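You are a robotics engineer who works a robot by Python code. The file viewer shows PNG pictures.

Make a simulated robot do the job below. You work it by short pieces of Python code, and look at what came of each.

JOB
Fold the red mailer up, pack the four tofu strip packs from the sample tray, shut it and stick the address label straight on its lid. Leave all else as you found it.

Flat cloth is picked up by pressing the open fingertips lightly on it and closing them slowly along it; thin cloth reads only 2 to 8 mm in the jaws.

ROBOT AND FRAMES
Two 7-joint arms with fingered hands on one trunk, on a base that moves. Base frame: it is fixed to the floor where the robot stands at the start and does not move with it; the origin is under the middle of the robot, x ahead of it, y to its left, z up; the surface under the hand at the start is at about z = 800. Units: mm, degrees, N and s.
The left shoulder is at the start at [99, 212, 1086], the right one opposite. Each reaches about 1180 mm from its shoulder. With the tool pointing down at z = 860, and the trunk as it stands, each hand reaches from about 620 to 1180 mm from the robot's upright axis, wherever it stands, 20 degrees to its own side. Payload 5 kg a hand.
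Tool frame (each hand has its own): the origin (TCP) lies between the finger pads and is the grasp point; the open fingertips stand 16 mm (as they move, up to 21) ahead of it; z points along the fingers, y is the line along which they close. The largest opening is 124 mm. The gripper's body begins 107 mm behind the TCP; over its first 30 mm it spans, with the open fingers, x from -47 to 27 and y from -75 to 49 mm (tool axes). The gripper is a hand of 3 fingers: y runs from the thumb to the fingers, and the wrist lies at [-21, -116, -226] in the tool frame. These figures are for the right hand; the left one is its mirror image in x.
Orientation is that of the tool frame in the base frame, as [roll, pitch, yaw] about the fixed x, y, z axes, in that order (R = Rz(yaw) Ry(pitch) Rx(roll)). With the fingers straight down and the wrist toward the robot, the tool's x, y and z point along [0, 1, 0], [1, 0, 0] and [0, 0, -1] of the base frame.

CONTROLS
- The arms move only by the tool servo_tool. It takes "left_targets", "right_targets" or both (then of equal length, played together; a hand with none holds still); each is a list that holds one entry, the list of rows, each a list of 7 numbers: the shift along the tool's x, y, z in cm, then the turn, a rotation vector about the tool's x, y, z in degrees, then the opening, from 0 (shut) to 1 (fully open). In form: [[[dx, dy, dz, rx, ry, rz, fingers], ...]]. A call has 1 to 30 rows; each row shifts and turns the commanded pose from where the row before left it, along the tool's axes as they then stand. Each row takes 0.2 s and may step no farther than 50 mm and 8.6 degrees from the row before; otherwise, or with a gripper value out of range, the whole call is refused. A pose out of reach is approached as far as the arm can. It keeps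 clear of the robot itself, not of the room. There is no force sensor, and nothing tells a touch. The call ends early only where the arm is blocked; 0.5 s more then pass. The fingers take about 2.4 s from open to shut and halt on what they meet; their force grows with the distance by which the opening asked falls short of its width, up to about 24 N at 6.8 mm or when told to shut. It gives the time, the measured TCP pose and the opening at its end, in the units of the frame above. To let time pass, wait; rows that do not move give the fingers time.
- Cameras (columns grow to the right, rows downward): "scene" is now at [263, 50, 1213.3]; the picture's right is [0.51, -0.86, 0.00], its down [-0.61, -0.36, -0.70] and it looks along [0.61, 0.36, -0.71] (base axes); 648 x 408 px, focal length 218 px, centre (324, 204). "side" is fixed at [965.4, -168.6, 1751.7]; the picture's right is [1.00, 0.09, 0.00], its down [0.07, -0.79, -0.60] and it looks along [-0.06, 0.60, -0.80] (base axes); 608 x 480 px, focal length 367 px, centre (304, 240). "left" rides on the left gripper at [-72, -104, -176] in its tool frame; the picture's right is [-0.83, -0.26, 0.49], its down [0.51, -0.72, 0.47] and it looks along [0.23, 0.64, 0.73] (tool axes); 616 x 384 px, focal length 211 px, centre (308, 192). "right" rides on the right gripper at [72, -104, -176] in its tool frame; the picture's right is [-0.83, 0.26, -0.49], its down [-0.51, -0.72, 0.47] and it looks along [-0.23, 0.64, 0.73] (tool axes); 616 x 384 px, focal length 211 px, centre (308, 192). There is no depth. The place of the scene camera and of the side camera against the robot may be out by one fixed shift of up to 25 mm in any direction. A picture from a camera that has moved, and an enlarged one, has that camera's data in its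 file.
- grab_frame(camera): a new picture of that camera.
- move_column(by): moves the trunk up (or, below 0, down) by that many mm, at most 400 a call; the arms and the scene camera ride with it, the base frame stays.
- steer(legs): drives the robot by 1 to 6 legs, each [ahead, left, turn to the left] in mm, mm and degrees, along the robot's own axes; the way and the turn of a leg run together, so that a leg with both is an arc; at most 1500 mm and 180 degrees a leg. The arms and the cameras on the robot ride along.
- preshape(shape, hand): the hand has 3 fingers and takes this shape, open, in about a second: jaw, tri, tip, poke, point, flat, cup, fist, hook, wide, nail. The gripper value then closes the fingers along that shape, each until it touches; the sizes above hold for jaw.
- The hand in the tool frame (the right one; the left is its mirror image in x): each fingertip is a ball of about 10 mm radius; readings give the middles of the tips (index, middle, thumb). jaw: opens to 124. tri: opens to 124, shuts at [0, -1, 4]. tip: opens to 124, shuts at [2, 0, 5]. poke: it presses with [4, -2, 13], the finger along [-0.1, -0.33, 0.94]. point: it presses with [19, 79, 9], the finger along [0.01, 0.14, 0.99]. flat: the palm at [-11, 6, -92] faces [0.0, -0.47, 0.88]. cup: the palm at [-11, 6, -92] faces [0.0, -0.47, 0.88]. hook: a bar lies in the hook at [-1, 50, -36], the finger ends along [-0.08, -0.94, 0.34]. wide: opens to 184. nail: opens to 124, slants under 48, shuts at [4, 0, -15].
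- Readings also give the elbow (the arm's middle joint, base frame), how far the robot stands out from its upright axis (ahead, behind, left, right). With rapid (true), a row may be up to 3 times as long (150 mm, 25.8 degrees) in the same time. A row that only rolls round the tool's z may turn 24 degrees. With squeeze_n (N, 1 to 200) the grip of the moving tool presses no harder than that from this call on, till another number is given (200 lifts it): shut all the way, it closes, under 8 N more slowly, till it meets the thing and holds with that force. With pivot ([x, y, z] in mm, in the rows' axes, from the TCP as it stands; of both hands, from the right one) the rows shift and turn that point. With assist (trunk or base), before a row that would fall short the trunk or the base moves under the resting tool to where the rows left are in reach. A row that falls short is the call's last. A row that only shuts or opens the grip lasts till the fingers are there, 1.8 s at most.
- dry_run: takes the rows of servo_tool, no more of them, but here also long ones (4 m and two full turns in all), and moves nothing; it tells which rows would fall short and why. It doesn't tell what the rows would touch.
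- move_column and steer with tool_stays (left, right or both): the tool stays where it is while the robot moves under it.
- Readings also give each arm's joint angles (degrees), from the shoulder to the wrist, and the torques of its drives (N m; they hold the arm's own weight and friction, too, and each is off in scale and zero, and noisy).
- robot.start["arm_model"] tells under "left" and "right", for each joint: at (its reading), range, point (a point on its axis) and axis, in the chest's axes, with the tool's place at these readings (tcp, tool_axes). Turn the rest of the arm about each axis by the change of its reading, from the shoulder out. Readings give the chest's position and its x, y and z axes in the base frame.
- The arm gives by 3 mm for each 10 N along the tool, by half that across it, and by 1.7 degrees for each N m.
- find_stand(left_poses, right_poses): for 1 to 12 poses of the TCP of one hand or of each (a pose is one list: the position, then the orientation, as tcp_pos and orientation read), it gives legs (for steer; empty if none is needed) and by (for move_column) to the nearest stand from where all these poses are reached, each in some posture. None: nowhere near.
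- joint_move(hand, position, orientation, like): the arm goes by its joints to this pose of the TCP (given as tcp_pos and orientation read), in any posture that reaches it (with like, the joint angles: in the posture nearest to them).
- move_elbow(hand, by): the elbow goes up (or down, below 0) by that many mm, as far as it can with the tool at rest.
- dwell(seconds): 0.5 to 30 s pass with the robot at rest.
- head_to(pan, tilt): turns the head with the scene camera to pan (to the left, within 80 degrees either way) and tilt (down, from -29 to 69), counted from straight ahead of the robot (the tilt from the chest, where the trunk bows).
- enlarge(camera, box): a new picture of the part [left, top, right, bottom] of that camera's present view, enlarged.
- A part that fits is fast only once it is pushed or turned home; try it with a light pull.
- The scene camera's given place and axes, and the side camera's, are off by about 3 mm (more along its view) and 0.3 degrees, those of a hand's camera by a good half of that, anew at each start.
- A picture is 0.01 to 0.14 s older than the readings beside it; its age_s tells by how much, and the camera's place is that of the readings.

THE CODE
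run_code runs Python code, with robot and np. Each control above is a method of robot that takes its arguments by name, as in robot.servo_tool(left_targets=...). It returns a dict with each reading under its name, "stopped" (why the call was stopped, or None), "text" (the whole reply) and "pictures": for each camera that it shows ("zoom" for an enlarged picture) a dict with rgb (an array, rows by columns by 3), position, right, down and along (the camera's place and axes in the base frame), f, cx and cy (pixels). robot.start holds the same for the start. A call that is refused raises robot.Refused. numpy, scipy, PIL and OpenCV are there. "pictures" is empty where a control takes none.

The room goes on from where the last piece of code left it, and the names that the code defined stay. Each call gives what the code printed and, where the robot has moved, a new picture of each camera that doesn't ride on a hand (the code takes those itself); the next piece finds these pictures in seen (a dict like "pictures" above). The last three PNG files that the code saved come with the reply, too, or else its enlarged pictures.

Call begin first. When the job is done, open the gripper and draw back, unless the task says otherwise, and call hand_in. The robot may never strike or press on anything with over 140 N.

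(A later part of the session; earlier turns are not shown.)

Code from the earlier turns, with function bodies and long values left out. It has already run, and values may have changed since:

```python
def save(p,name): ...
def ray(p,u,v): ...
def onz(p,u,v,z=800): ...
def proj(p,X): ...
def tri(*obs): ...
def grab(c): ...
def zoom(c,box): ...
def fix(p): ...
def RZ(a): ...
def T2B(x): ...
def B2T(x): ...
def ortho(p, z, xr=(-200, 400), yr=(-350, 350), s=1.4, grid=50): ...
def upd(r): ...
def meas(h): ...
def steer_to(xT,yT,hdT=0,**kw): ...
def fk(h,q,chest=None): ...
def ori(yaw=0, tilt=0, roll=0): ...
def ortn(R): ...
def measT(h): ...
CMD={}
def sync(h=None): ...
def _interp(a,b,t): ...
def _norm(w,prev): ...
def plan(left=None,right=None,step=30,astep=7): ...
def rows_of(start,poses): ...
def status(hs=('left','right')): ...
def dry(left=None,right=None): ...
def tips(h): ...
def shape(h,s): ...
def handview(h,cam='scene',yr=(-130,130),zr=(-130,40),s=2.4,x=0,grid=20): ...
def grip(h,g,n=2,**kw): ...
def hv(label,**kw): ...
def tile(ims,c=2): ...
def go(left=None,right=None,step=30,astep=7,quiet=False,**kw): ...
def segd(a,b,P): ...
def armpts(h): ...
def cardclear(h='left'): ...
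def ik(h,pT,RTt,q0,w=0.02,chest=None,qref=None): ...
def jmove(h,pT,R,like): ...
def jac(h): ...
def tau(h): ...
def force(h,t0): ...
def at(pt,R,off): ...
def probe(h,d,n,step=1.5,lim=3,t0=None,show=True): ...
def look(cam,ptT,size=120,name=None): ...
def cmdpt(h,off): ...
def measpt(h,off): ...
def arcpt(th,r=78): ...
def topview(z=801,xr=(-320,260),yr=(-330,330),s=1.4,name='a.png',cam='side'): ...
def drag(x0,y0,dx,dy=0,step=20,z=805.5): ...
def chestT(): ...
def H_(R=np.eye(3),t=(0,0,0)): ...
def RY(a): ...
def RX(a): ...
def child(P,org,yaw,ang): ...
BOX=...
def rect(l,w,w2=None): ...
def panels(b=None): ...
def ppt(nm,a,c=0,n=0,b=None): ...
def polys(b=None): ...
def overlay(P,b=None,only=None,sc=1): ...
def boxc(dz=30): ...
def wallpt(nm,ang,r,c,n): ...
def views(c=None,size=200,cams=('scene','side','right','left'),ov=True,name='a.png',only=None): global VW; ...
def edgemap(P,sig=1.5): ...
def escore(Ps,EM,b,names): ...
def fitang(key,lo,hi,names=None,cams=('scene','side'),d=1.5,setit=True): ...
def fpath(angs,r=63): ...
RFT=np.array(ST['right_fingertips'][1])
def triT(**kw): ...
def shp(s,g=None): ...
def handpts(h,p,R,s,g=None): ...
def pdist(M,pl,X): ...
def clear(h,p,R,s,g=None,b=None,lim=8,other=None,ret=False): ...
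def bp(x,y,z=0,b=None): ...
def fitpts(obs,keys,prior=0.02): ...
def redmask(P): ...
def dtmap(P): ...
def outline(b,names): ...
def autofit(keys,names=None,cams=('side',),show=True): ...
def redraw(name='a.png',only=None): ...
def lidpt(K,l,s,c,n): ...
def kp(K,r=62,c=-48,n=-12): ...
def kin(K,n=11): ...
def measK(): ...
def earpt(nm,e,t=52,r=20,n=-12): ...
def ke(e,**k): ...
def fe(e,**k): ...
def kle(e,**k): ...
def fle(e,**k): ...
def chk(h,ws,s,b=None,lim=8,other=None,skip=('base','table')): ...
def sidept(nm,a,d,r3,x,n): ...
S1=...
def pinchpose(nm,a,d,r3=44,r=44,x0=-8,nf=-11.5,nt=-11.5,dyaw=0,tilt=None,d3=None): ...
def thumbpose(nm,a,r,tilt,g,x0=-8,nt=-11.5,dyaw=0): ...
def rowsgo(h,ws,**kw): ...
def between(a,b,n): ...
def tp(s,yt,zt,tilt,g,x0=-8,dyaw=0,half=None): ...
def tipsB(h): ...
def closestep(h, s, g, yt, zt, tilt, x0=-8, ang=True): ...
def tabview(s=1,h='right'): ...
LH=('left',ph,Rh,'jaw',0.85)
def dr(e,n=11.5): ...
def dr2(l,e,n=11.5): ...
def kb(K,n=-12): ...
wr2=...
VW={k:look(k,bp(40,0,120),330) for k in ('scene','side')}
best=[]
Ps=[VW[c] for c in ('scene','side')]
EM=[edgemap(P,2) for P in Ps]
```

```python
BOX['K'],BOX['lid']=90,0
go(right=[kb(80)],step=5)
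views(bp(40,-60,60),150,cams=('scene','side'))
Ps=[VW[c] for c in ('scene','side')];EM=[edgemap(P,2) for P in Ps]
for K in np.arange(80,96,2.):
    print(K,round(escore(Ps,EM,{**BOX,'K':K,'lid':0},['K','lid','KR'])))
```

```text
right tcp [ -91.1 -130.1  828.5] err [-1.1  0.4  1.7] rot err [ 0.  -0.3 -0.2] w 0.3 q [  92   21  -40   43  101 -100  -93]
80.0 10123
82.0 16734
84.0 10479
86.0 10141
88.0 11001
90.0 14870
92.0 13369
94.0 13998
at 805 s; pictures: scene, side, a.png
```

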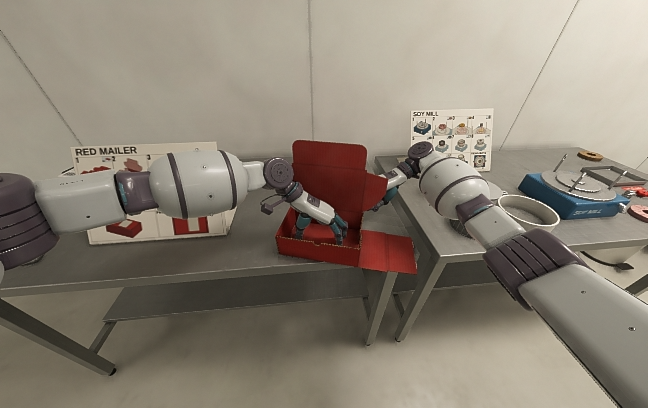

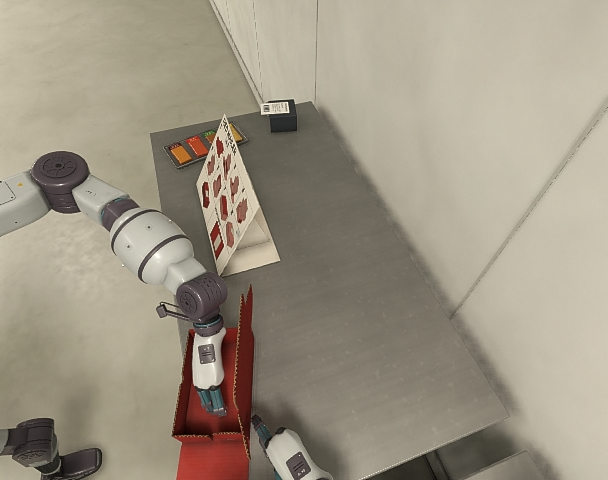

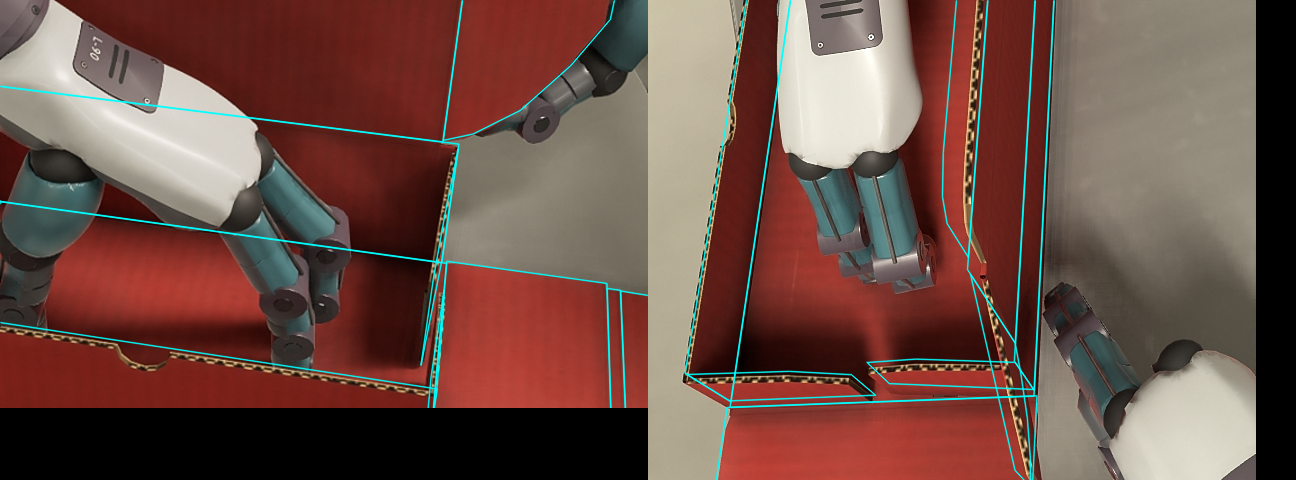

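```python
BOX['K'],BOX['lid']=88.5,0
go(right=wr2[::-1],step=25)
print(LH)
print('left tips',tipsB('left'))
# planned narrow hold
for yw,pp in [(-35,(-10,50,17)),(-60,(-10,45,17)),(-82,(-12,50,17)),(-82,(-12,30,17))]:
    Rn=ori(BOX['yaw']+yw);pn=bp(*pp)
    print(yw,pp,clear('left',pn,Rn,'jaw',0.3,lim=20))
```

```text
right tcp [-308.5 -207.8  953.7] err [-0.8  3.   1.6] rot err [ 0.2 -0.1 -0. ] w 0.3 q [ 57  67 -22 118  94 -53 -22]
('left', array([-179.4,   74.8,  818. ]), array([[ 1. , -0.3,  0. ],
       [-0.3, -1. ,  0. ],
       [ 0. ,  0. , -1. ]]), 'jaw', 0.85)
left tips [[-12.2 -53.7  14. ]
 [ 10.9 -51.3  13.8]
 [-21.9  71.   11.9]]
-35 (-10, 50, 17) {'base': (-0.3, 'i3'), 'F': (7.5, 't1'), 'K': (17.2, 'm1'), 'L2': (16.0, 't1'), 'L3': (16.0, 't1'), 'table': (1.5, 'i3')}
-60 (-10, 45, 17) {'base': (-0.3, 'i3'), 'FL': (10.7, 't1'), 'L': (13.0, 't1'), 'L2': (6.6, 't1'), 'L3': (6.5, 't1'), 'table': (1.5, 'i3')}
-82 (-12, 50, 17) {'base': (-0.3, 'i3'), 'FL': (1.2, 't1'), 'KL': (15.0, 't1'), 'L': (1.9, 't1'), 'L2': (-4.4, 't1'), 'L3': (-4.6, 't1'), 'table': (1.5, 'i3')}
-82 (-12, 30, 17) {'base': (-0.3, 'i3'), 'L2': (15.5, 't1'), 'L3': (15.4, 't1'), 'table': (1.5, 'i3')}
at 810 s; pictures: scene, side
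```

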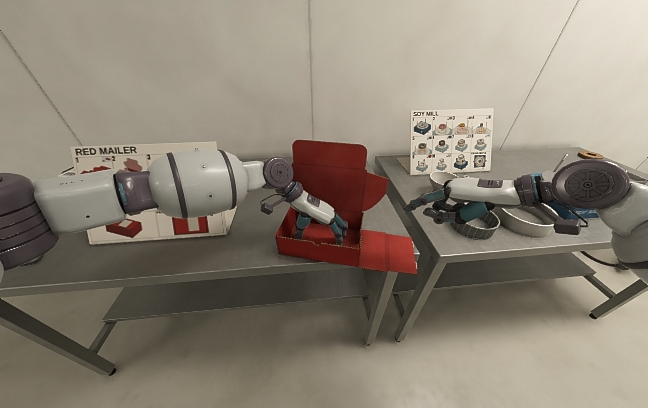

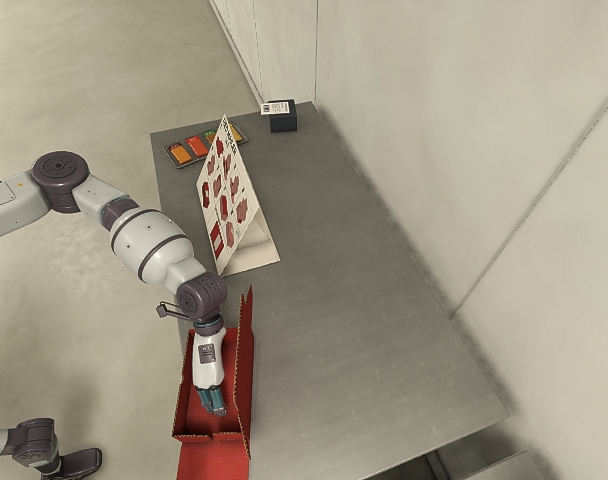

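```python
def s1w(a,d,x,yw,tl):
    R=ori(BOX['yaw']-yw,tl);pt,b=sidept('R',a,d,56,x,-12)
    return (at(pt,R,RFT),R),b
Rr0=ori(BOX['yaw']+55,10)
ent=[(at(bp(*p),Rr0,RFT),Rr0) for p in [(-70,-325,100),(-70,-325,40),(-70,-320,-32),(-45,-262,-28)]]
print([B for B in [bp(-70,-325,100),bp(-45,-262,-28),bp(-76,-280,0),bp(76,-280,0)]])
chk('right',ent,'flat')
dry(right=ent+[s1w(*s)[0] for s in S1])
Rn=ori(BOX['yaw']-60);pn=bp(-8,42,17)
for s in S1:
    w,b=s1w(*s);print(s,clear('right',w[0],w[1],'flat',1,b,8,other=('left',pn,Rn,'jaw',0.3)))
for yw,pp in [(-60,(-8,42,17)),(-45,(-8,48,17))]:
    Rn=ori(BOX['yaw']+yw);pn=bp(*pp);print(clear('left',pn,Rn,'jaw',0.3,lim=20))
    dry(left=[(pn,Rn,0.3)])
```

```text
[array([-359.7, -215.1,  901. ]), array([-312.4, -166.6,  773. ]), array([-348. , -171.3,  801. ]), array([-207.6, -229.7,  801. ])]
chk right {'R3': (-3.4, 'm2', 1.0)}
every row is in reach
right fingertips at the last pose, as now bent (base frame): [[714.0, -22.0, 859.0], [741.0, -89.0, 948.0], [707.0, -52.0, 900.0]]
(0, 0, -45, -55, 10) {'R3': (-10.8, 'm3')}
(6, 4, -45, -55, 10) {'R3': (-10.4, 'm2')}
(14, 9, -45, -55, 10) {'R3': (-4.2, 'm2')}
(25, 12, -42, -58, 10) {'R3': (-2.2, 'i3')}
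(40, 13, -38, -62, 10) {'R3': (-1.3, 'i3')}
(55, 13, -30, -66, 10) {'R3': (1.0, 'm3')}
(70, 13, -20, -70, 8) {'R3': (1.0, 'm3')}
(82, 14, -8, -73, 6) {'R3': (1.0, 'm3')}
(91, 16, 0, -75, 4) {'R3': (1.0, 'm3')}
(91, 26, 5, -76, 0) {'R3': (1.0, 'm3')}
(91, 36, 8, -77, -4) {'R3': (1.0, 'm3')}
(91, 46, 10, -78, -8) {'R3': (0.9, 'm3')}
(91, 54, 10, -78, -12) {'R3': (0.9, 'm3')}
(91, 61, 10, -78, -16) {'R3': (0.8, 'm3')}
{'base': (-0.3, 'i3'), 'FL': (13.7, 't1'), 'L': (16.0, 't1'), 'L2': (9.6, 't1'), 'L3': (9.5, 't1'), 'table': (1.5, 'i3')}
every row is in reach
left fingertips at the last pose, as now bent (base frame): [[754.0, 74.0, 814.0], [773.0, 87.0, 814.0], [685.0, 178.0, 815.0]]
{'base': (-0.3, 'i3'), 'F': (15.0, 't1'), 'K': (19.7, 'm1'), 'FL': (15.5, 't1'), 'L': (17.9, 't1'), 'L2': (11.4, 't1'), 'L3': (11.4, 't1'), 'table': (1.5, 'i3')}
every row is in reach
left fingertips at the last pose, as now bent (base frame): [[766.0, 90.0, 814.0], [781.0, 108.0, 814.0], [672.0, 173.0, 815.0]]
at 810 s; pictures: scene, side
```

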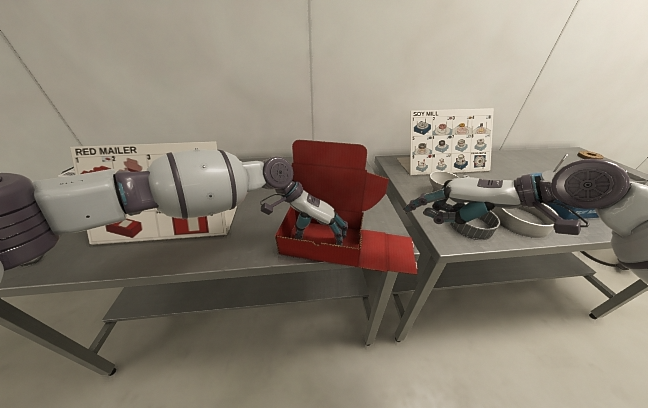

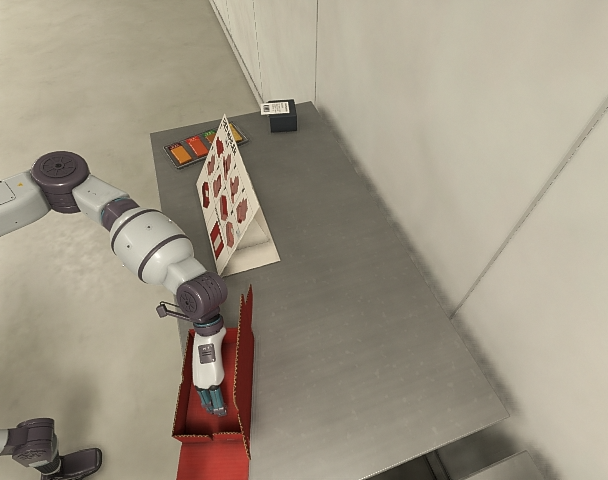

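```python
ph=LH[1];Rh=LH[2]
go(left=[(ph+[0,0,15],Rh)],step=8)
grip('left',0.3,1)
Rn=ori(BOX['yaw']-50);pn=bp(-8,45,17)
chk('left',[(pn+[0,0,15],Rn,0.3)],'jaw')
go(left=[(pn+[0,0,15],Rn,0.3)],step=10,astep=6)
t0=tau('left')
go(left=[(pn,)],step=5)
go(left=[(pn-[0,0,10],)],step=3);print(force('left',t0))
go(left=[(pn-[0,0,17],)],step=3);print(force('left',t0))
LH=('left',pn,Rn,'jaw',0.3);tL0=t0
print(tipsB('left'))
go(right=[(CMD['right'][0],CMD['right'][1])])
shape('right','flat')
views(size=260)
```

```text
left tcp [-180.2   72.3  833. ] err [-0.8 -2.5  0. ] rot err [0.1 0.2 0.1] w 105.7 q [115  38 -97  92 113 -53 -51]
chk left {}
left tcp [-160.9  102.   834.6] err [-0.6 -0.6  1.6] rot err [0.1 0.  0.3] w 36.8 q [ 121   44 -106  102   90  -38   -5]
left tcp [-160.9  102.   817.9] err [-0.6 -0.7 -0.1] rot err [ 0.1 -0.1  0.1] w 36.8 q [ 120   43 -106  101   89  -37   -5]
left tcp [-160.3  100.7  818.5] err [ 0.  -2.  10.5] rot err [ 0.3 -0.1  0.2] w 37.2 q [ 121   43 -107  101   89  -37   -5]
[ -0.5  -2.7 -17.5]
left tcp [-160.2  100.2  818.9] err [ 0.1 -2.5 17.9] rot err [-0.1 -0.   0.3] w 38.7 q [ 120   43 -106  101   89  -36   -5]
[  0.6  -2.8 -28.5]
[[  4.2  16.9  12.8]
 [ 22.5  31.2  13.4]
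 [-26.9  66.5  14.9]]
right tcp [-308.2 -206.8  953.6] err [-0.6  4.1  1.5] rot err [ 0.3 -0.2 -0. ] w 0.3 q [ 58  67 -22 118  94 -53 -22]
at 820 s; pictures: scene, side, a.png
```

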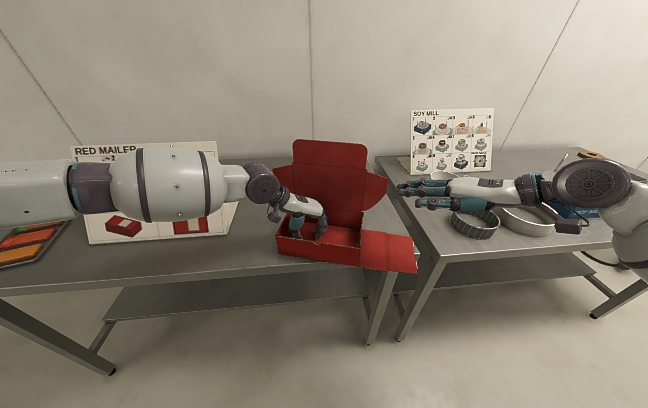

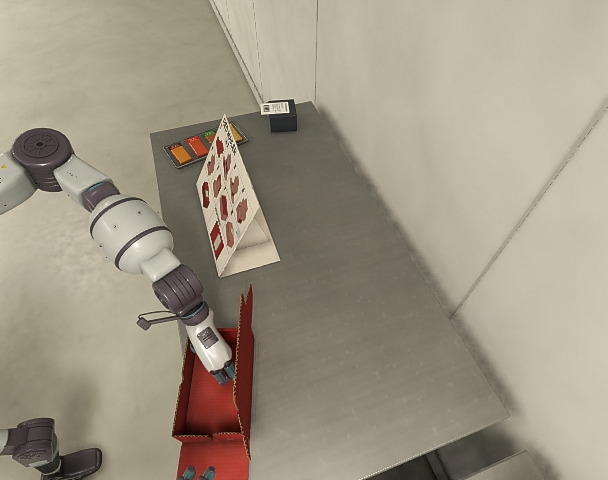

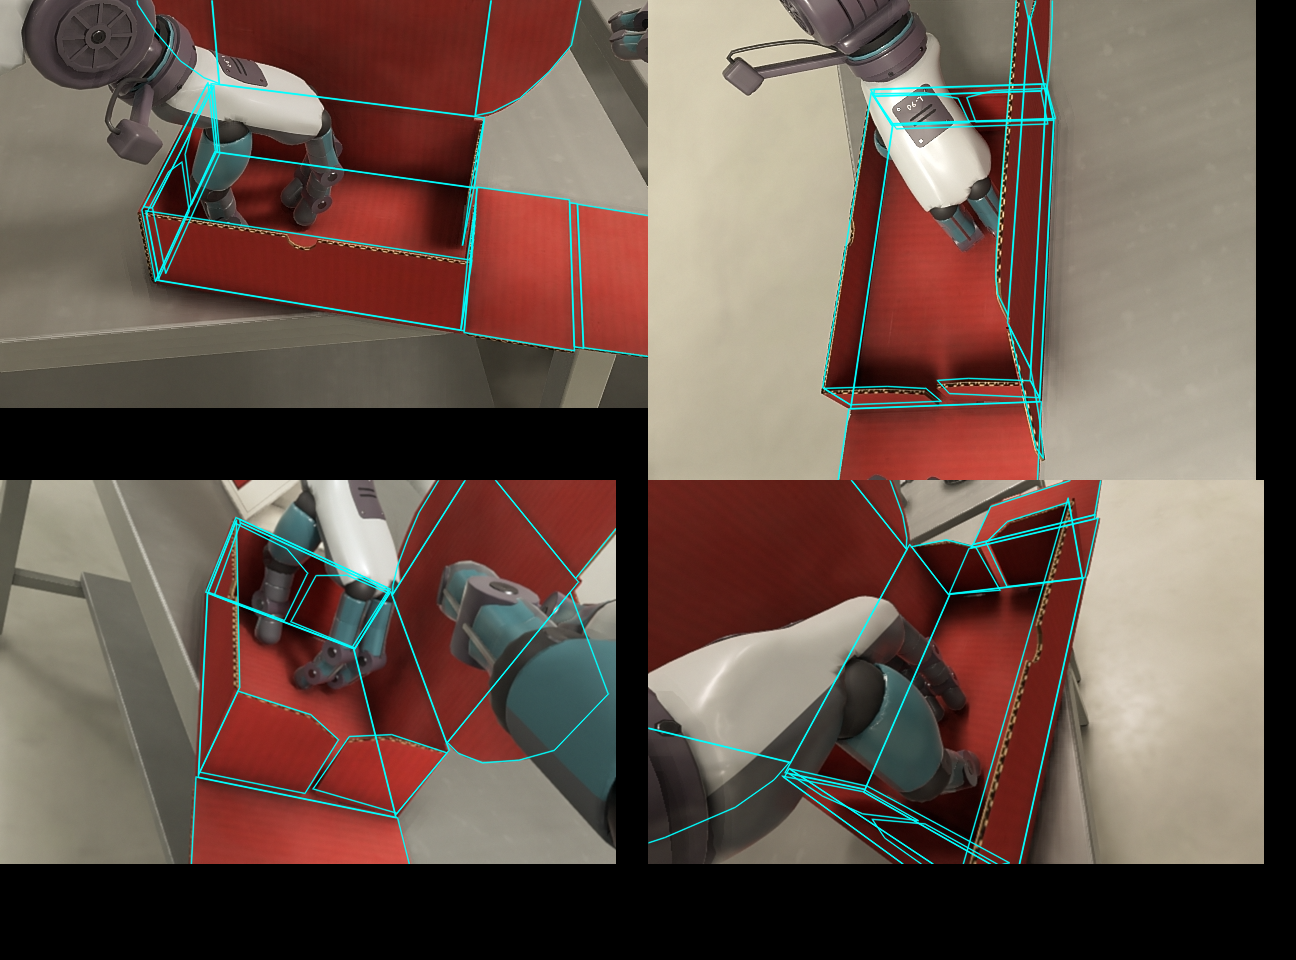

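```python
go(left=[(pn-[0,0,22],)],step=3);print(force('left',tL0))
chk('right',ent[:3],'flat')
go(right=ent[:2],step=25)
go(right=ent[2:3],step=15)
views(bp(-30,-240,0),200,cams=('scene','right'))
print(tipsB('right'))
```

```text
left tcp [-160.8  100.7  819.2] err [-0.5 -1.9 23.2] rot err [ 0.1 -0.1  0.1] w 34.9 q [ 120   43 -106  100   90  -37   -5]
[  1.1  -5.6 -37.7]
chk right {}
right tcp [-475.  -268.2  799.8] err [-1.6  1.6  4. ] rot err [ 0.1 -0.3 -0.1] w 0.0 q [ 23 102 -30 128  98  -7 -24]
right tcp [-472.7 -262.   726.9] err [-1.2  3.1  3.1] rot err [ 0.2 -0.3 -0.1] w 0.0 q [ 18  90 -26 123  80 -12 -15]
[[-105.7 -312.9  -23.1]
 [ -72.8 -318.5  -27.1]
 [-165.7 -334.9   -4.9]]
at 825 s; pictures: scene, side, a.png
```

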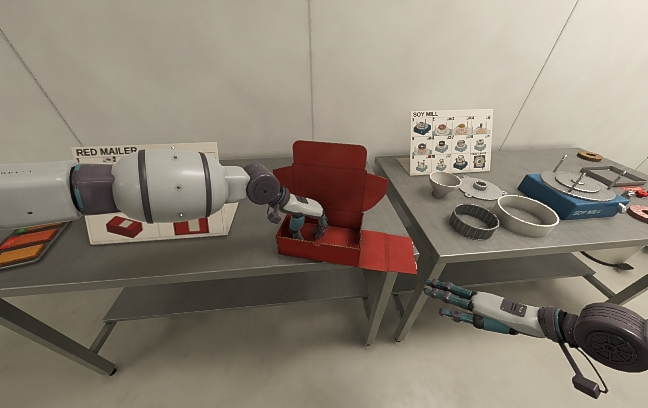

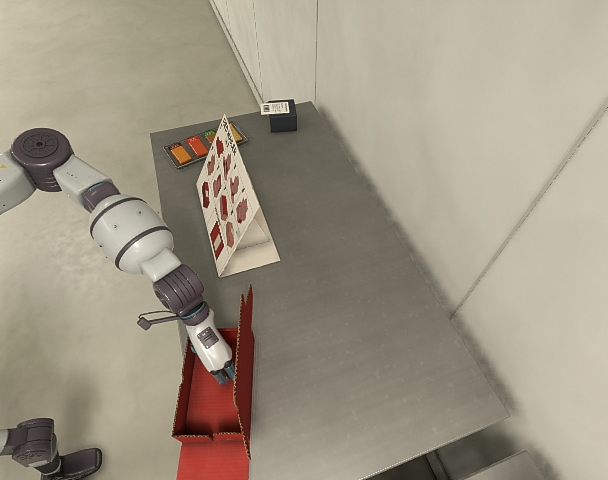

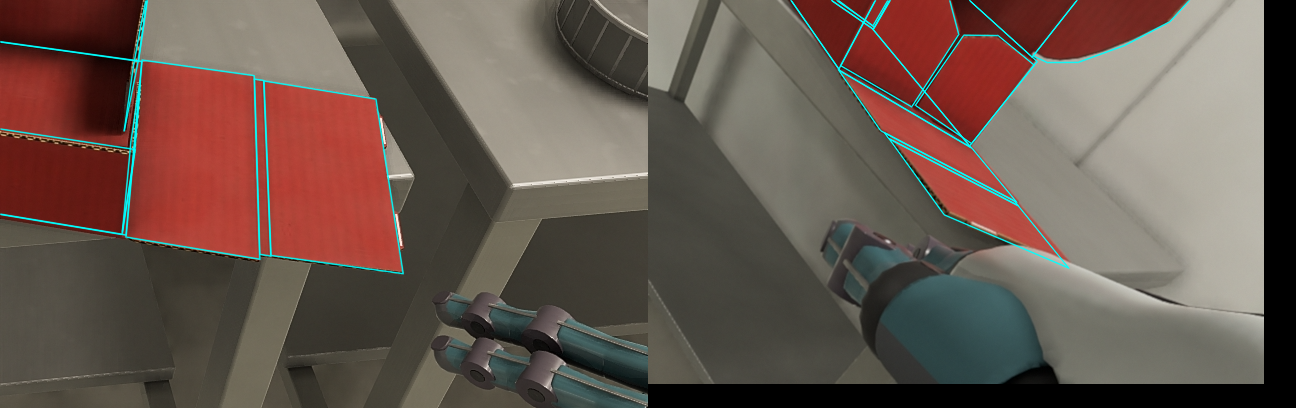

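```python
go(right=[(at(bp(-70,-320,-37),Rr0,RFT),Rr0),(at(bp(-45,-266,-33),Rr0,RFT),Rr0)],step=10)
print(tipsB('right'))
go(right=[s1w(*s)[0] for s in S1[:5]],step=8,astep=4)
BOX.update(s1w(*S1[4])[1])
views(bp(0,-160,50),220,cams=('scene','side','right'))
```

```text
right tcp [-428.4 -223.4  724.9] err [-0.7  1.4  2.1] rot err [ 0.2 -0.3 -0.1] w 0.0 q [ 26  76 -24 123  69 -28  -9]
[[ -79.6 -260.2  -25.1]
 [ -46.7 -265.8  -29.1]
 [-139.6 -282.2   -6.9]]
right tcp [-396.1 -196.   860.9] err [-1.   0.4  2.9] rot err [ 0.2 -0.2 -0.4] w 0.0 q [ 40  76 -20 128  82 -44 -13]
at 833 s; pictures: scene, side, a.png
```

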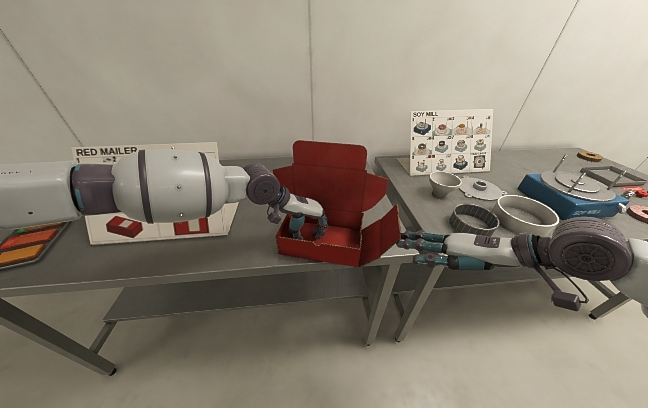

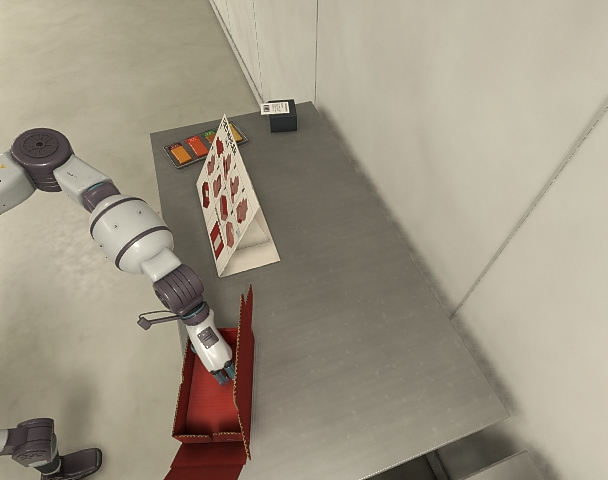

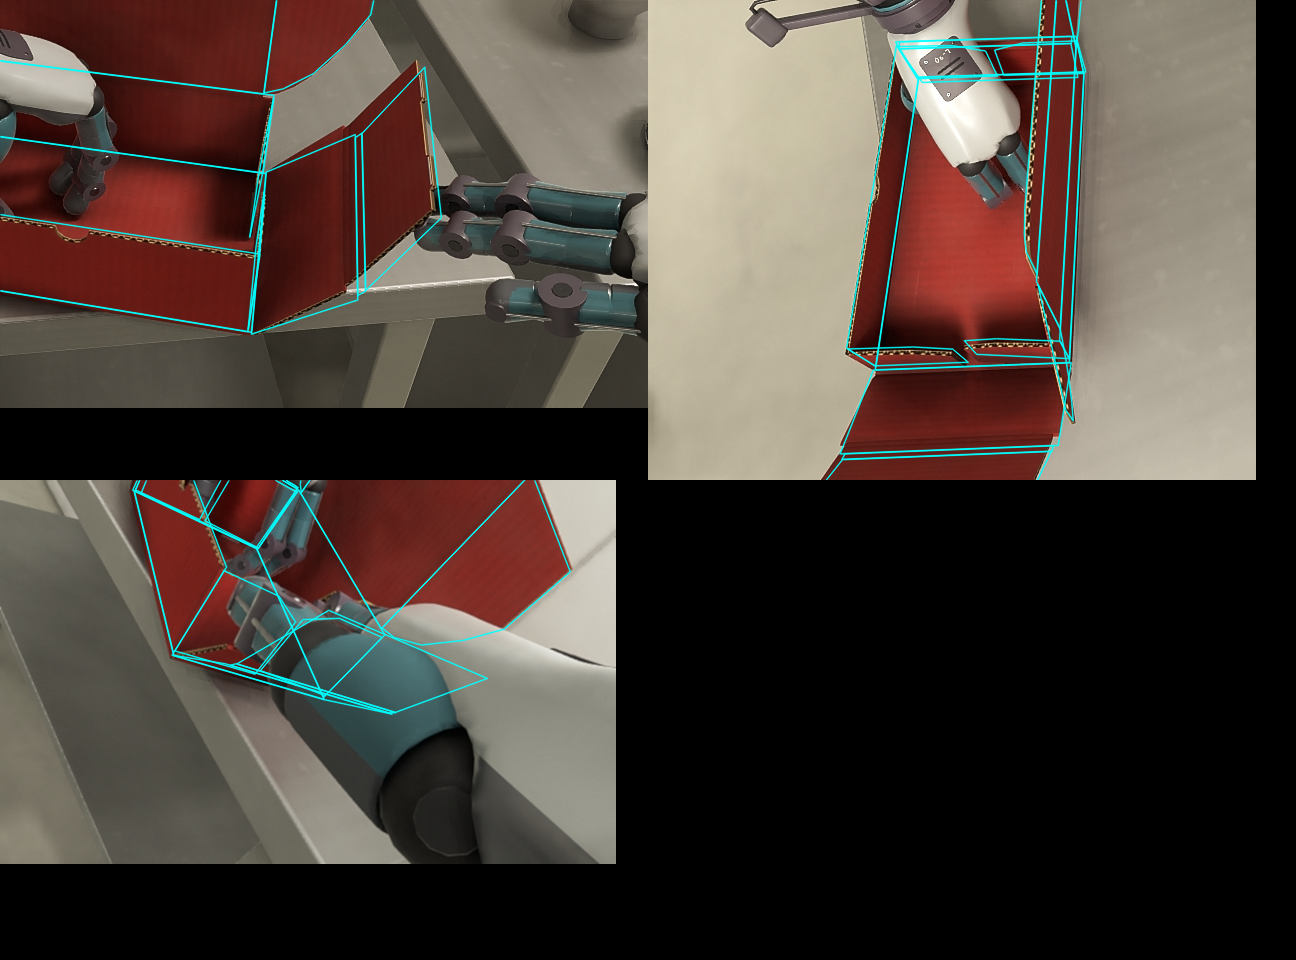

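```python
go(right=[s1w(*s)[0] for s in S1[5:9]],step=8,astep=4)
BOX.update(s1w(*S1[8])[1])
views(bp(0,-120,70),180,cams=('scene','side','right','left'))
```

```text
right tcp [-299.1 -121.8  911.9] err [-1.4  2.1  4.1] rot err [ 0.3 -0.2 -0.4] w 0.0 q [ 70  53 -33 116  81 -73 -18]
at 837 s; pictures: scene, side, a.png
```

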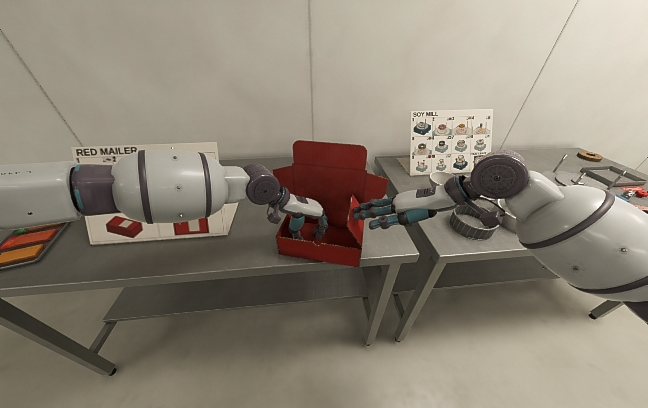

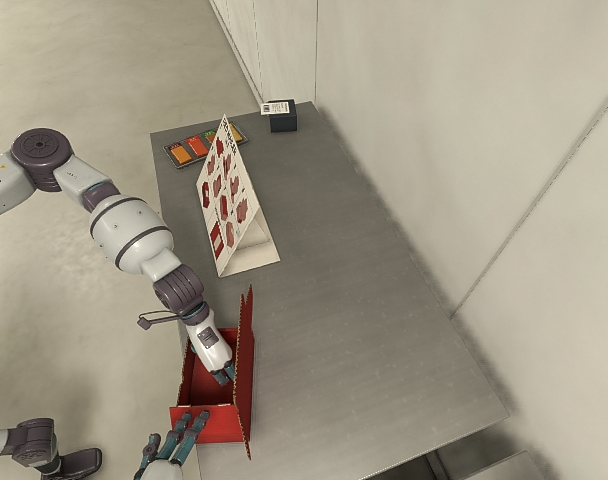

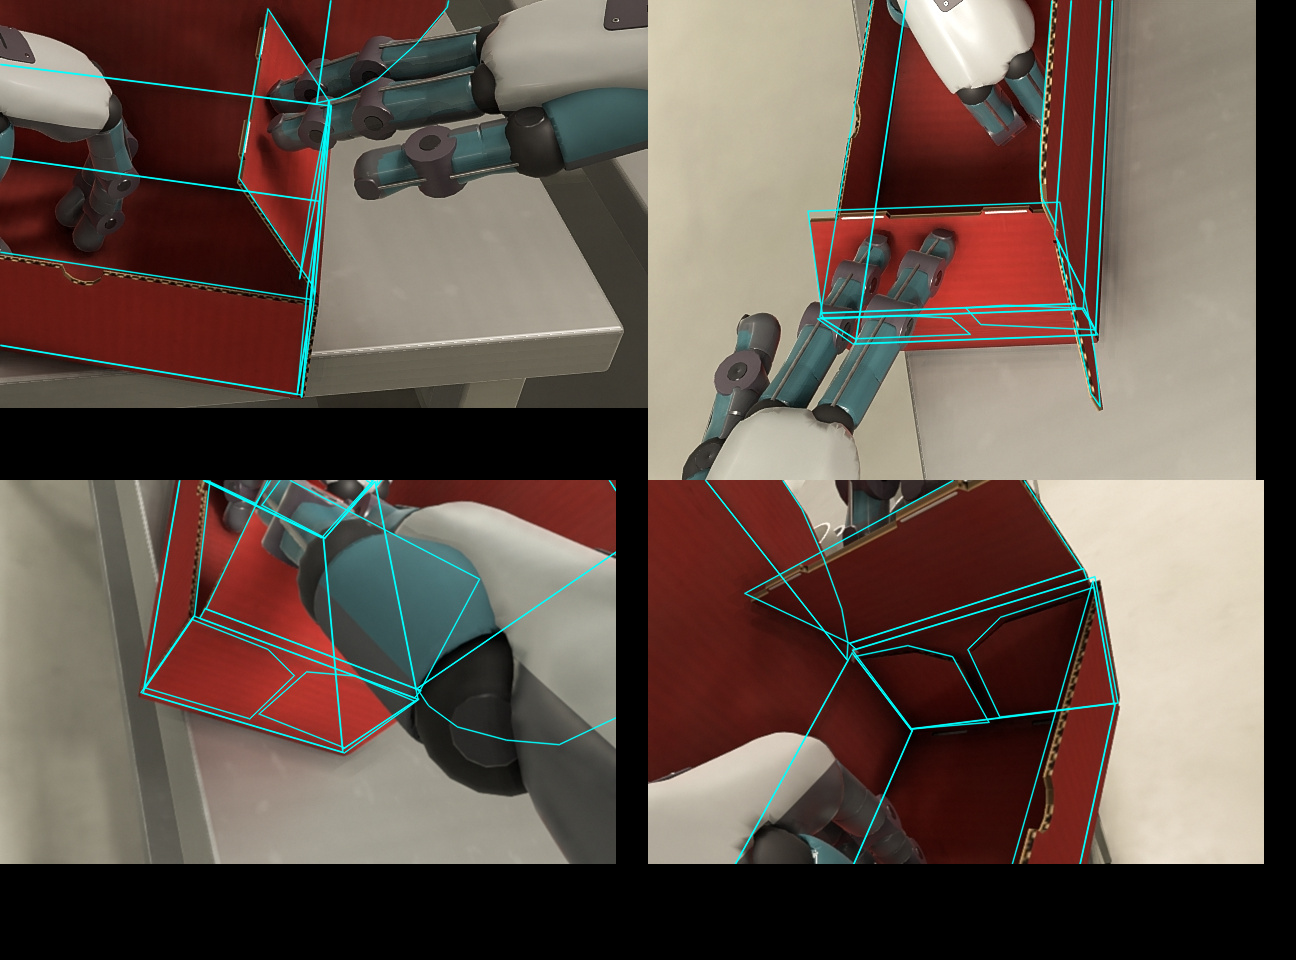

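```python
tR0=tau('right')
for s in S1[9:]:
    go(right=[s1w(*s)[0]],step=5,astep=3,quiet=True);print(s,measT('right')[0]-CMD['right'][0],force('right',tR0))
BOX.update(s1w(*S1[-1])[1])
views(bp(0,-100,60),160,cams=('scene','side','right','left'))
```

```text
(91, 26, 5, -76, 0) [-1.4  2.4  5.3] [ 1.5  0.8 -0. ]
(91, 36, 8, -77, -4) [-1.3  2.1  3.7] [2.6 0.7 0.6]
(91, 46, 10, -78, -8) [-0.2  1.2  4.4] [ 2.3 -0.2  1.2]
(91, 54, 10, -78, -12) [-0.9  0.3  3.8] [ 1.6 -1.1  2.9]
(91, 61, 10, -78, -16) [-0.8  1.3  4.5] [ 0.7 -0.1  4.7]
at 842 s; pictures: scene, side, a.png
```

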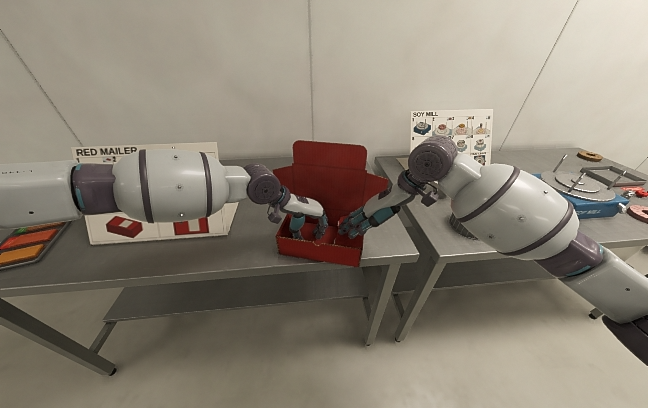

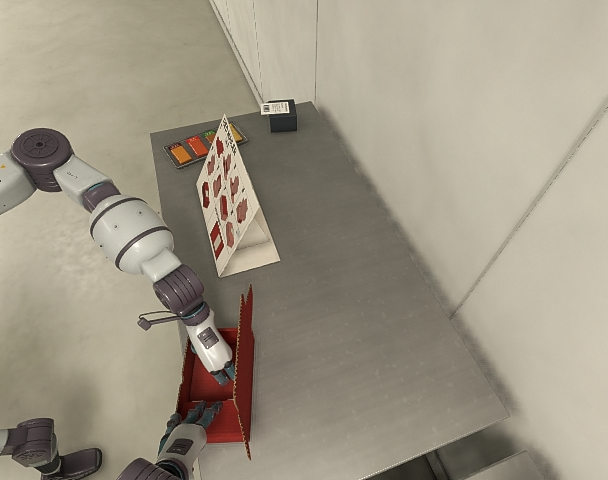

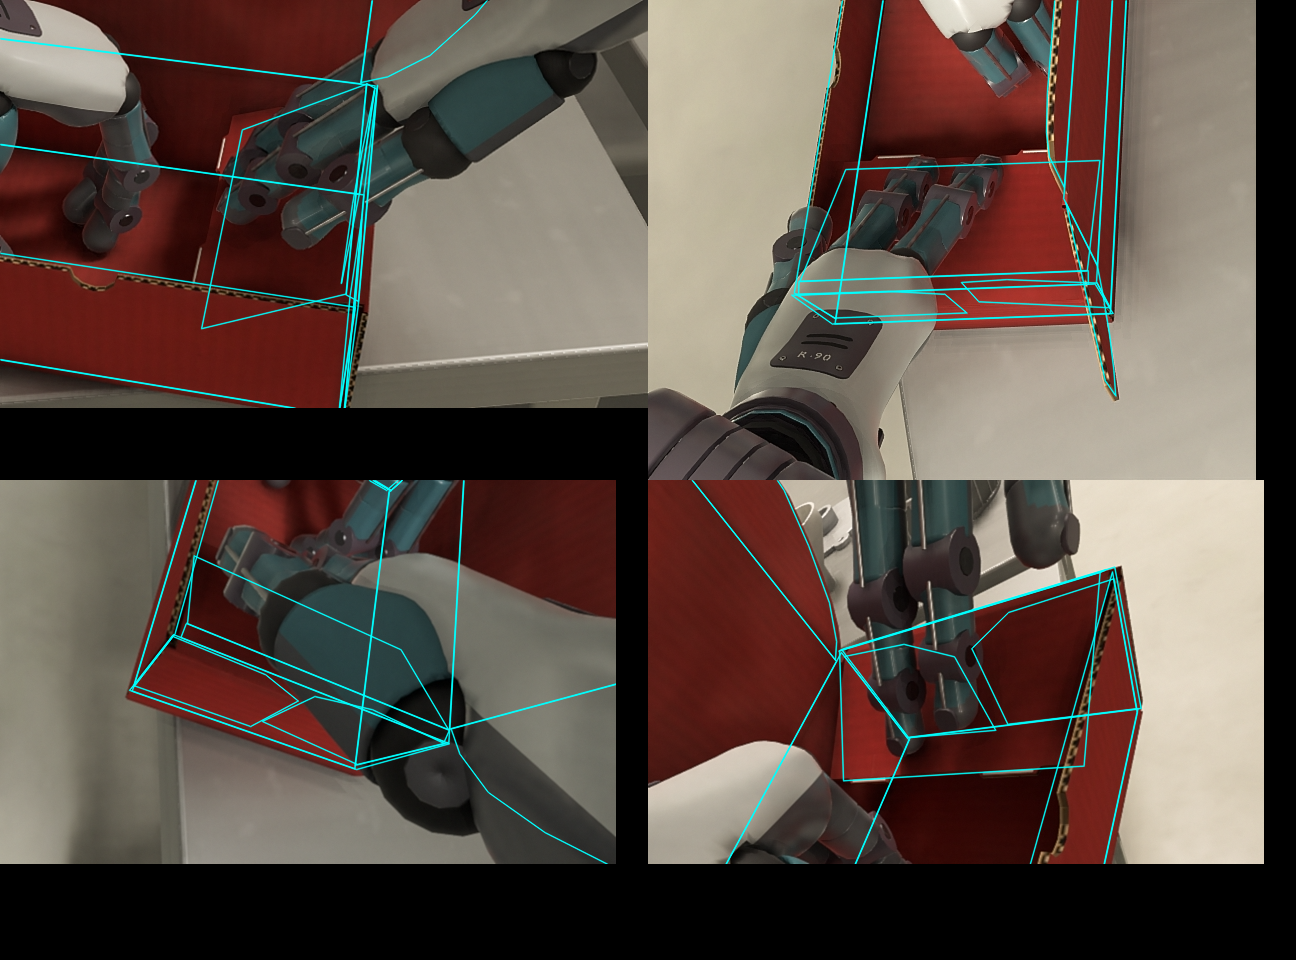

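```python
go(right=[(CMD['right'][0]-[0,0,6],)],step=3)
p=CMD['right'][0];R=CMD['right'][1]
ey=bp(0,-1,0)-bp(0,0,0)
go(right=[(p+[0,0,40]+ey*12,),(p+[0,0,85]+ey*25,)],step=6)
go(right=[(p+[0,0,130]+ey*50,)],step=15)
views(bp(0,-110,60),170,cams=('scene','side','right','left'),ov=False)
Ps=[VW[c] for c in ('scene','side')];EM=[edgemap(P,2) for P in Ps];best=[]
for a in np.arange(50,92,2.):
    for d in np.arange(30,60,1.5):
        best.append((round(escore(Ps,EM,{**BOX,'R':a,'R2':d,'R3':d},['R','R3'])),a,d))
best.sort(reverse=True);print(best[:4])
BOX.update(R=best[0][1],R2=best[0][2],R3=best[0][2])
save(tile([overlay(VW[k]) for k in VW]),'a.png')
```

```text
right tcp [-273.1  -99.   875.4] err [-2.1  1.8  4.5] rot err [ 0.3 -0.6 -0.3] w 0.0 q [ 82  42 -47 108  72 -90 -14]
right tcp [-282.3 -122.7  958.1] err [-1.8  1.1  2.2] rot err [ 0.1 -0.3 -0.3] w 0.0 q [ 87  44 -43 110  78 -97 -13]
right tcp [-289.6 -146.1 1004.3] err [0.6 0.8 3.4] rot err [-0.  -0.4 -0.4] w 0.0 q [  90   46  -41  110   82 -100  -13]
[(17340, np.float64(66.0), np.float64(39.0)), (15916, np.float64(64.0), np.float64(40.5)), (14895, np.float64(68.0), np.float64(36.0)), (14843, np.float64(68.0), np.float64(37.5))]
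at 848 s; pictures: scene, side, a.png
```

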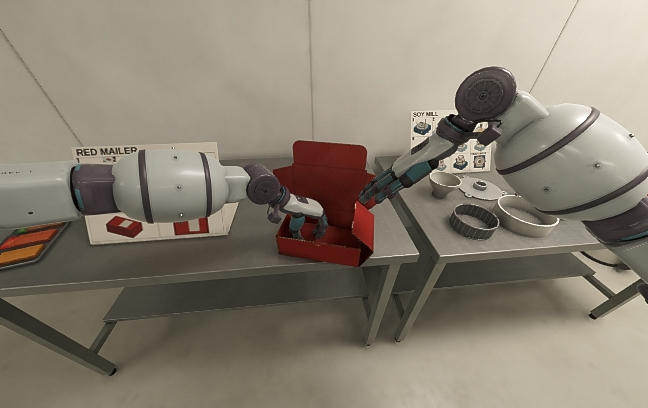

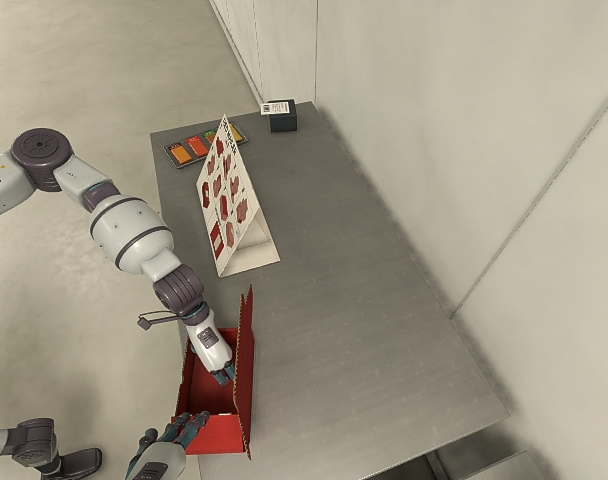

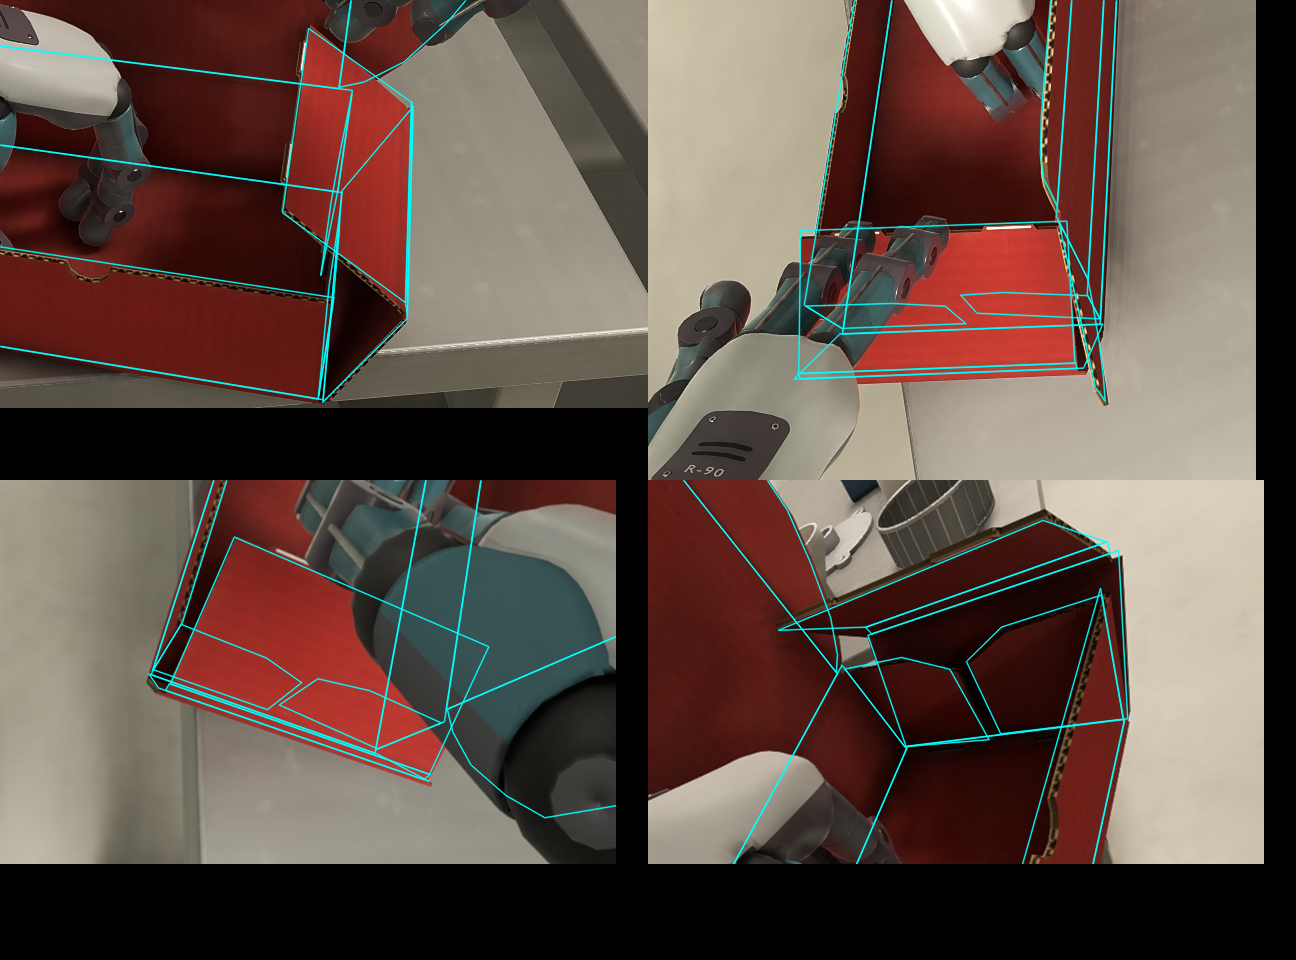

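```python
old=dict(BOX)
autofit(['x','y','yaw'],['F','K','lid','tuck','R','R3','DR','L'],('scene','side','right'))
print({k:BOX[k] for k in('x','y','yaw')})
WP=[(180,130,38),(180,95,38),(166,64,38),(148,61,38),(131,58,37),(130,58,20),(130,58,0),(131,56,-12)]
ws=[tp(-1,*w,0.38) for w in WP]
for w in ws: print(clear('right',w[0],w[1],'jaw',0.38,None,6,other=LH))
dry(right=ws)
```

```text
{'x': -170.6, 'y': 57.4, 'yaw': -22.5} inliers 0.34
{'x': -170.6, 'y': 57.4, 'yaw': -22.5}
{}
{}
{'R': (2.8, 't3'), 'R2': (2.9, 't3'), 'R3': (-10.8, 'i3')}
{'R': (-10.1, 't3'), 'R2': (-2.9, 't3'), 'R3': (-11.8, 'm2')}
{'FR': (0.3, 't3'), 'R': (-10.8, 't3'), 'R2': (-7.9, 't2'), 'R3': (-4.8, 'i2')}
{'FR': (-0.7, 't3'), 'R': (-8.5, 't2'), 'R2': (-11.0, 't2'), 'R3': (-10.7, 't2')}
{'FR': (-0.5, 't3'), 'R': (-1.2, 't2'), 'R2': (-4.2, 't2'), 'R3': (-11.0, 't2'), 'other': (19.4, 'm1', 'i1')}
{'FR': (0.7, 't3'), 'R': (1.7, 't2'), 'R2': (-0.6, 't2'), 'R3': (-10.7, 't2'), 'other': (11.2, 'm1', 'i1')}
every row is in reach
right fingertips at the last pose, as now bent (base frame): [[708.0, 111.0, 861.0], [737.0, 125.0, 853.0], [679.0, 64.0, 899.0]]
at 848 s; pictures: scene, side
```

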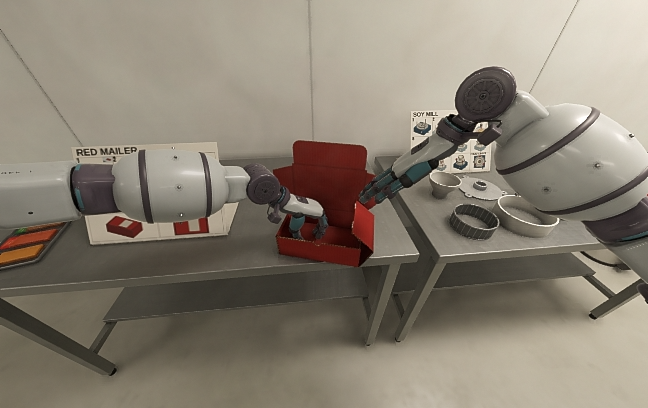

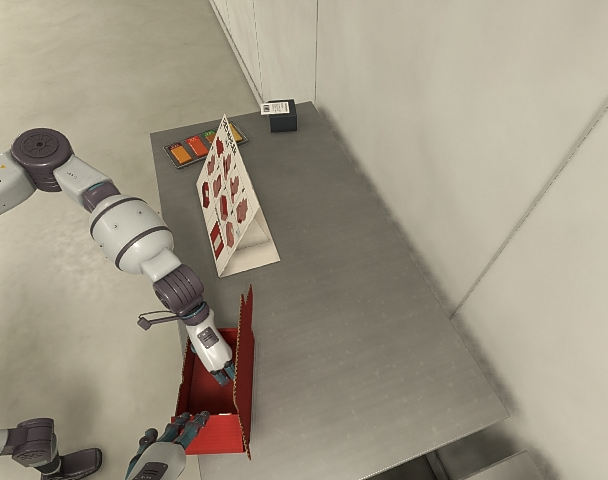

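```python
shape('right','jaw')
grip('right',0.38,1)
chk('right',ws[:2],'jaw')
go(right=ws[:2],step=20,astep=6)
tR0=tau('right')
go(right=ws[2:5],step=5,astep=3)
print(tipsB('right'))
BOX.update(R=90,R2=45,R3=45)
views(bp(0,-100,60),160,cams=('scene','side','right','left'))
```

```text
chk right {}
right tcp [-238.7  -82.1  921.6] err [-1.4  0.6  2.3] rot err [ 0.1 -0.4 -0.2] w 47.6 q [ 59  39 -18 102 107 -66 -55]
right tcp [-218.8  -36.6  884.9] err [-0.4  0.5  3. ] rot err [-0.1 -0.3 -0.2] w 47.7 q [ 60  35 -23 100 103 -64 -55]
[[ -15.6  -76.5  100.3]
 [   6.6  -75.7  100.9]
 [  -8.5 -131.8   60.6]]
at 858 s; pictures: scene, side, a.png
```

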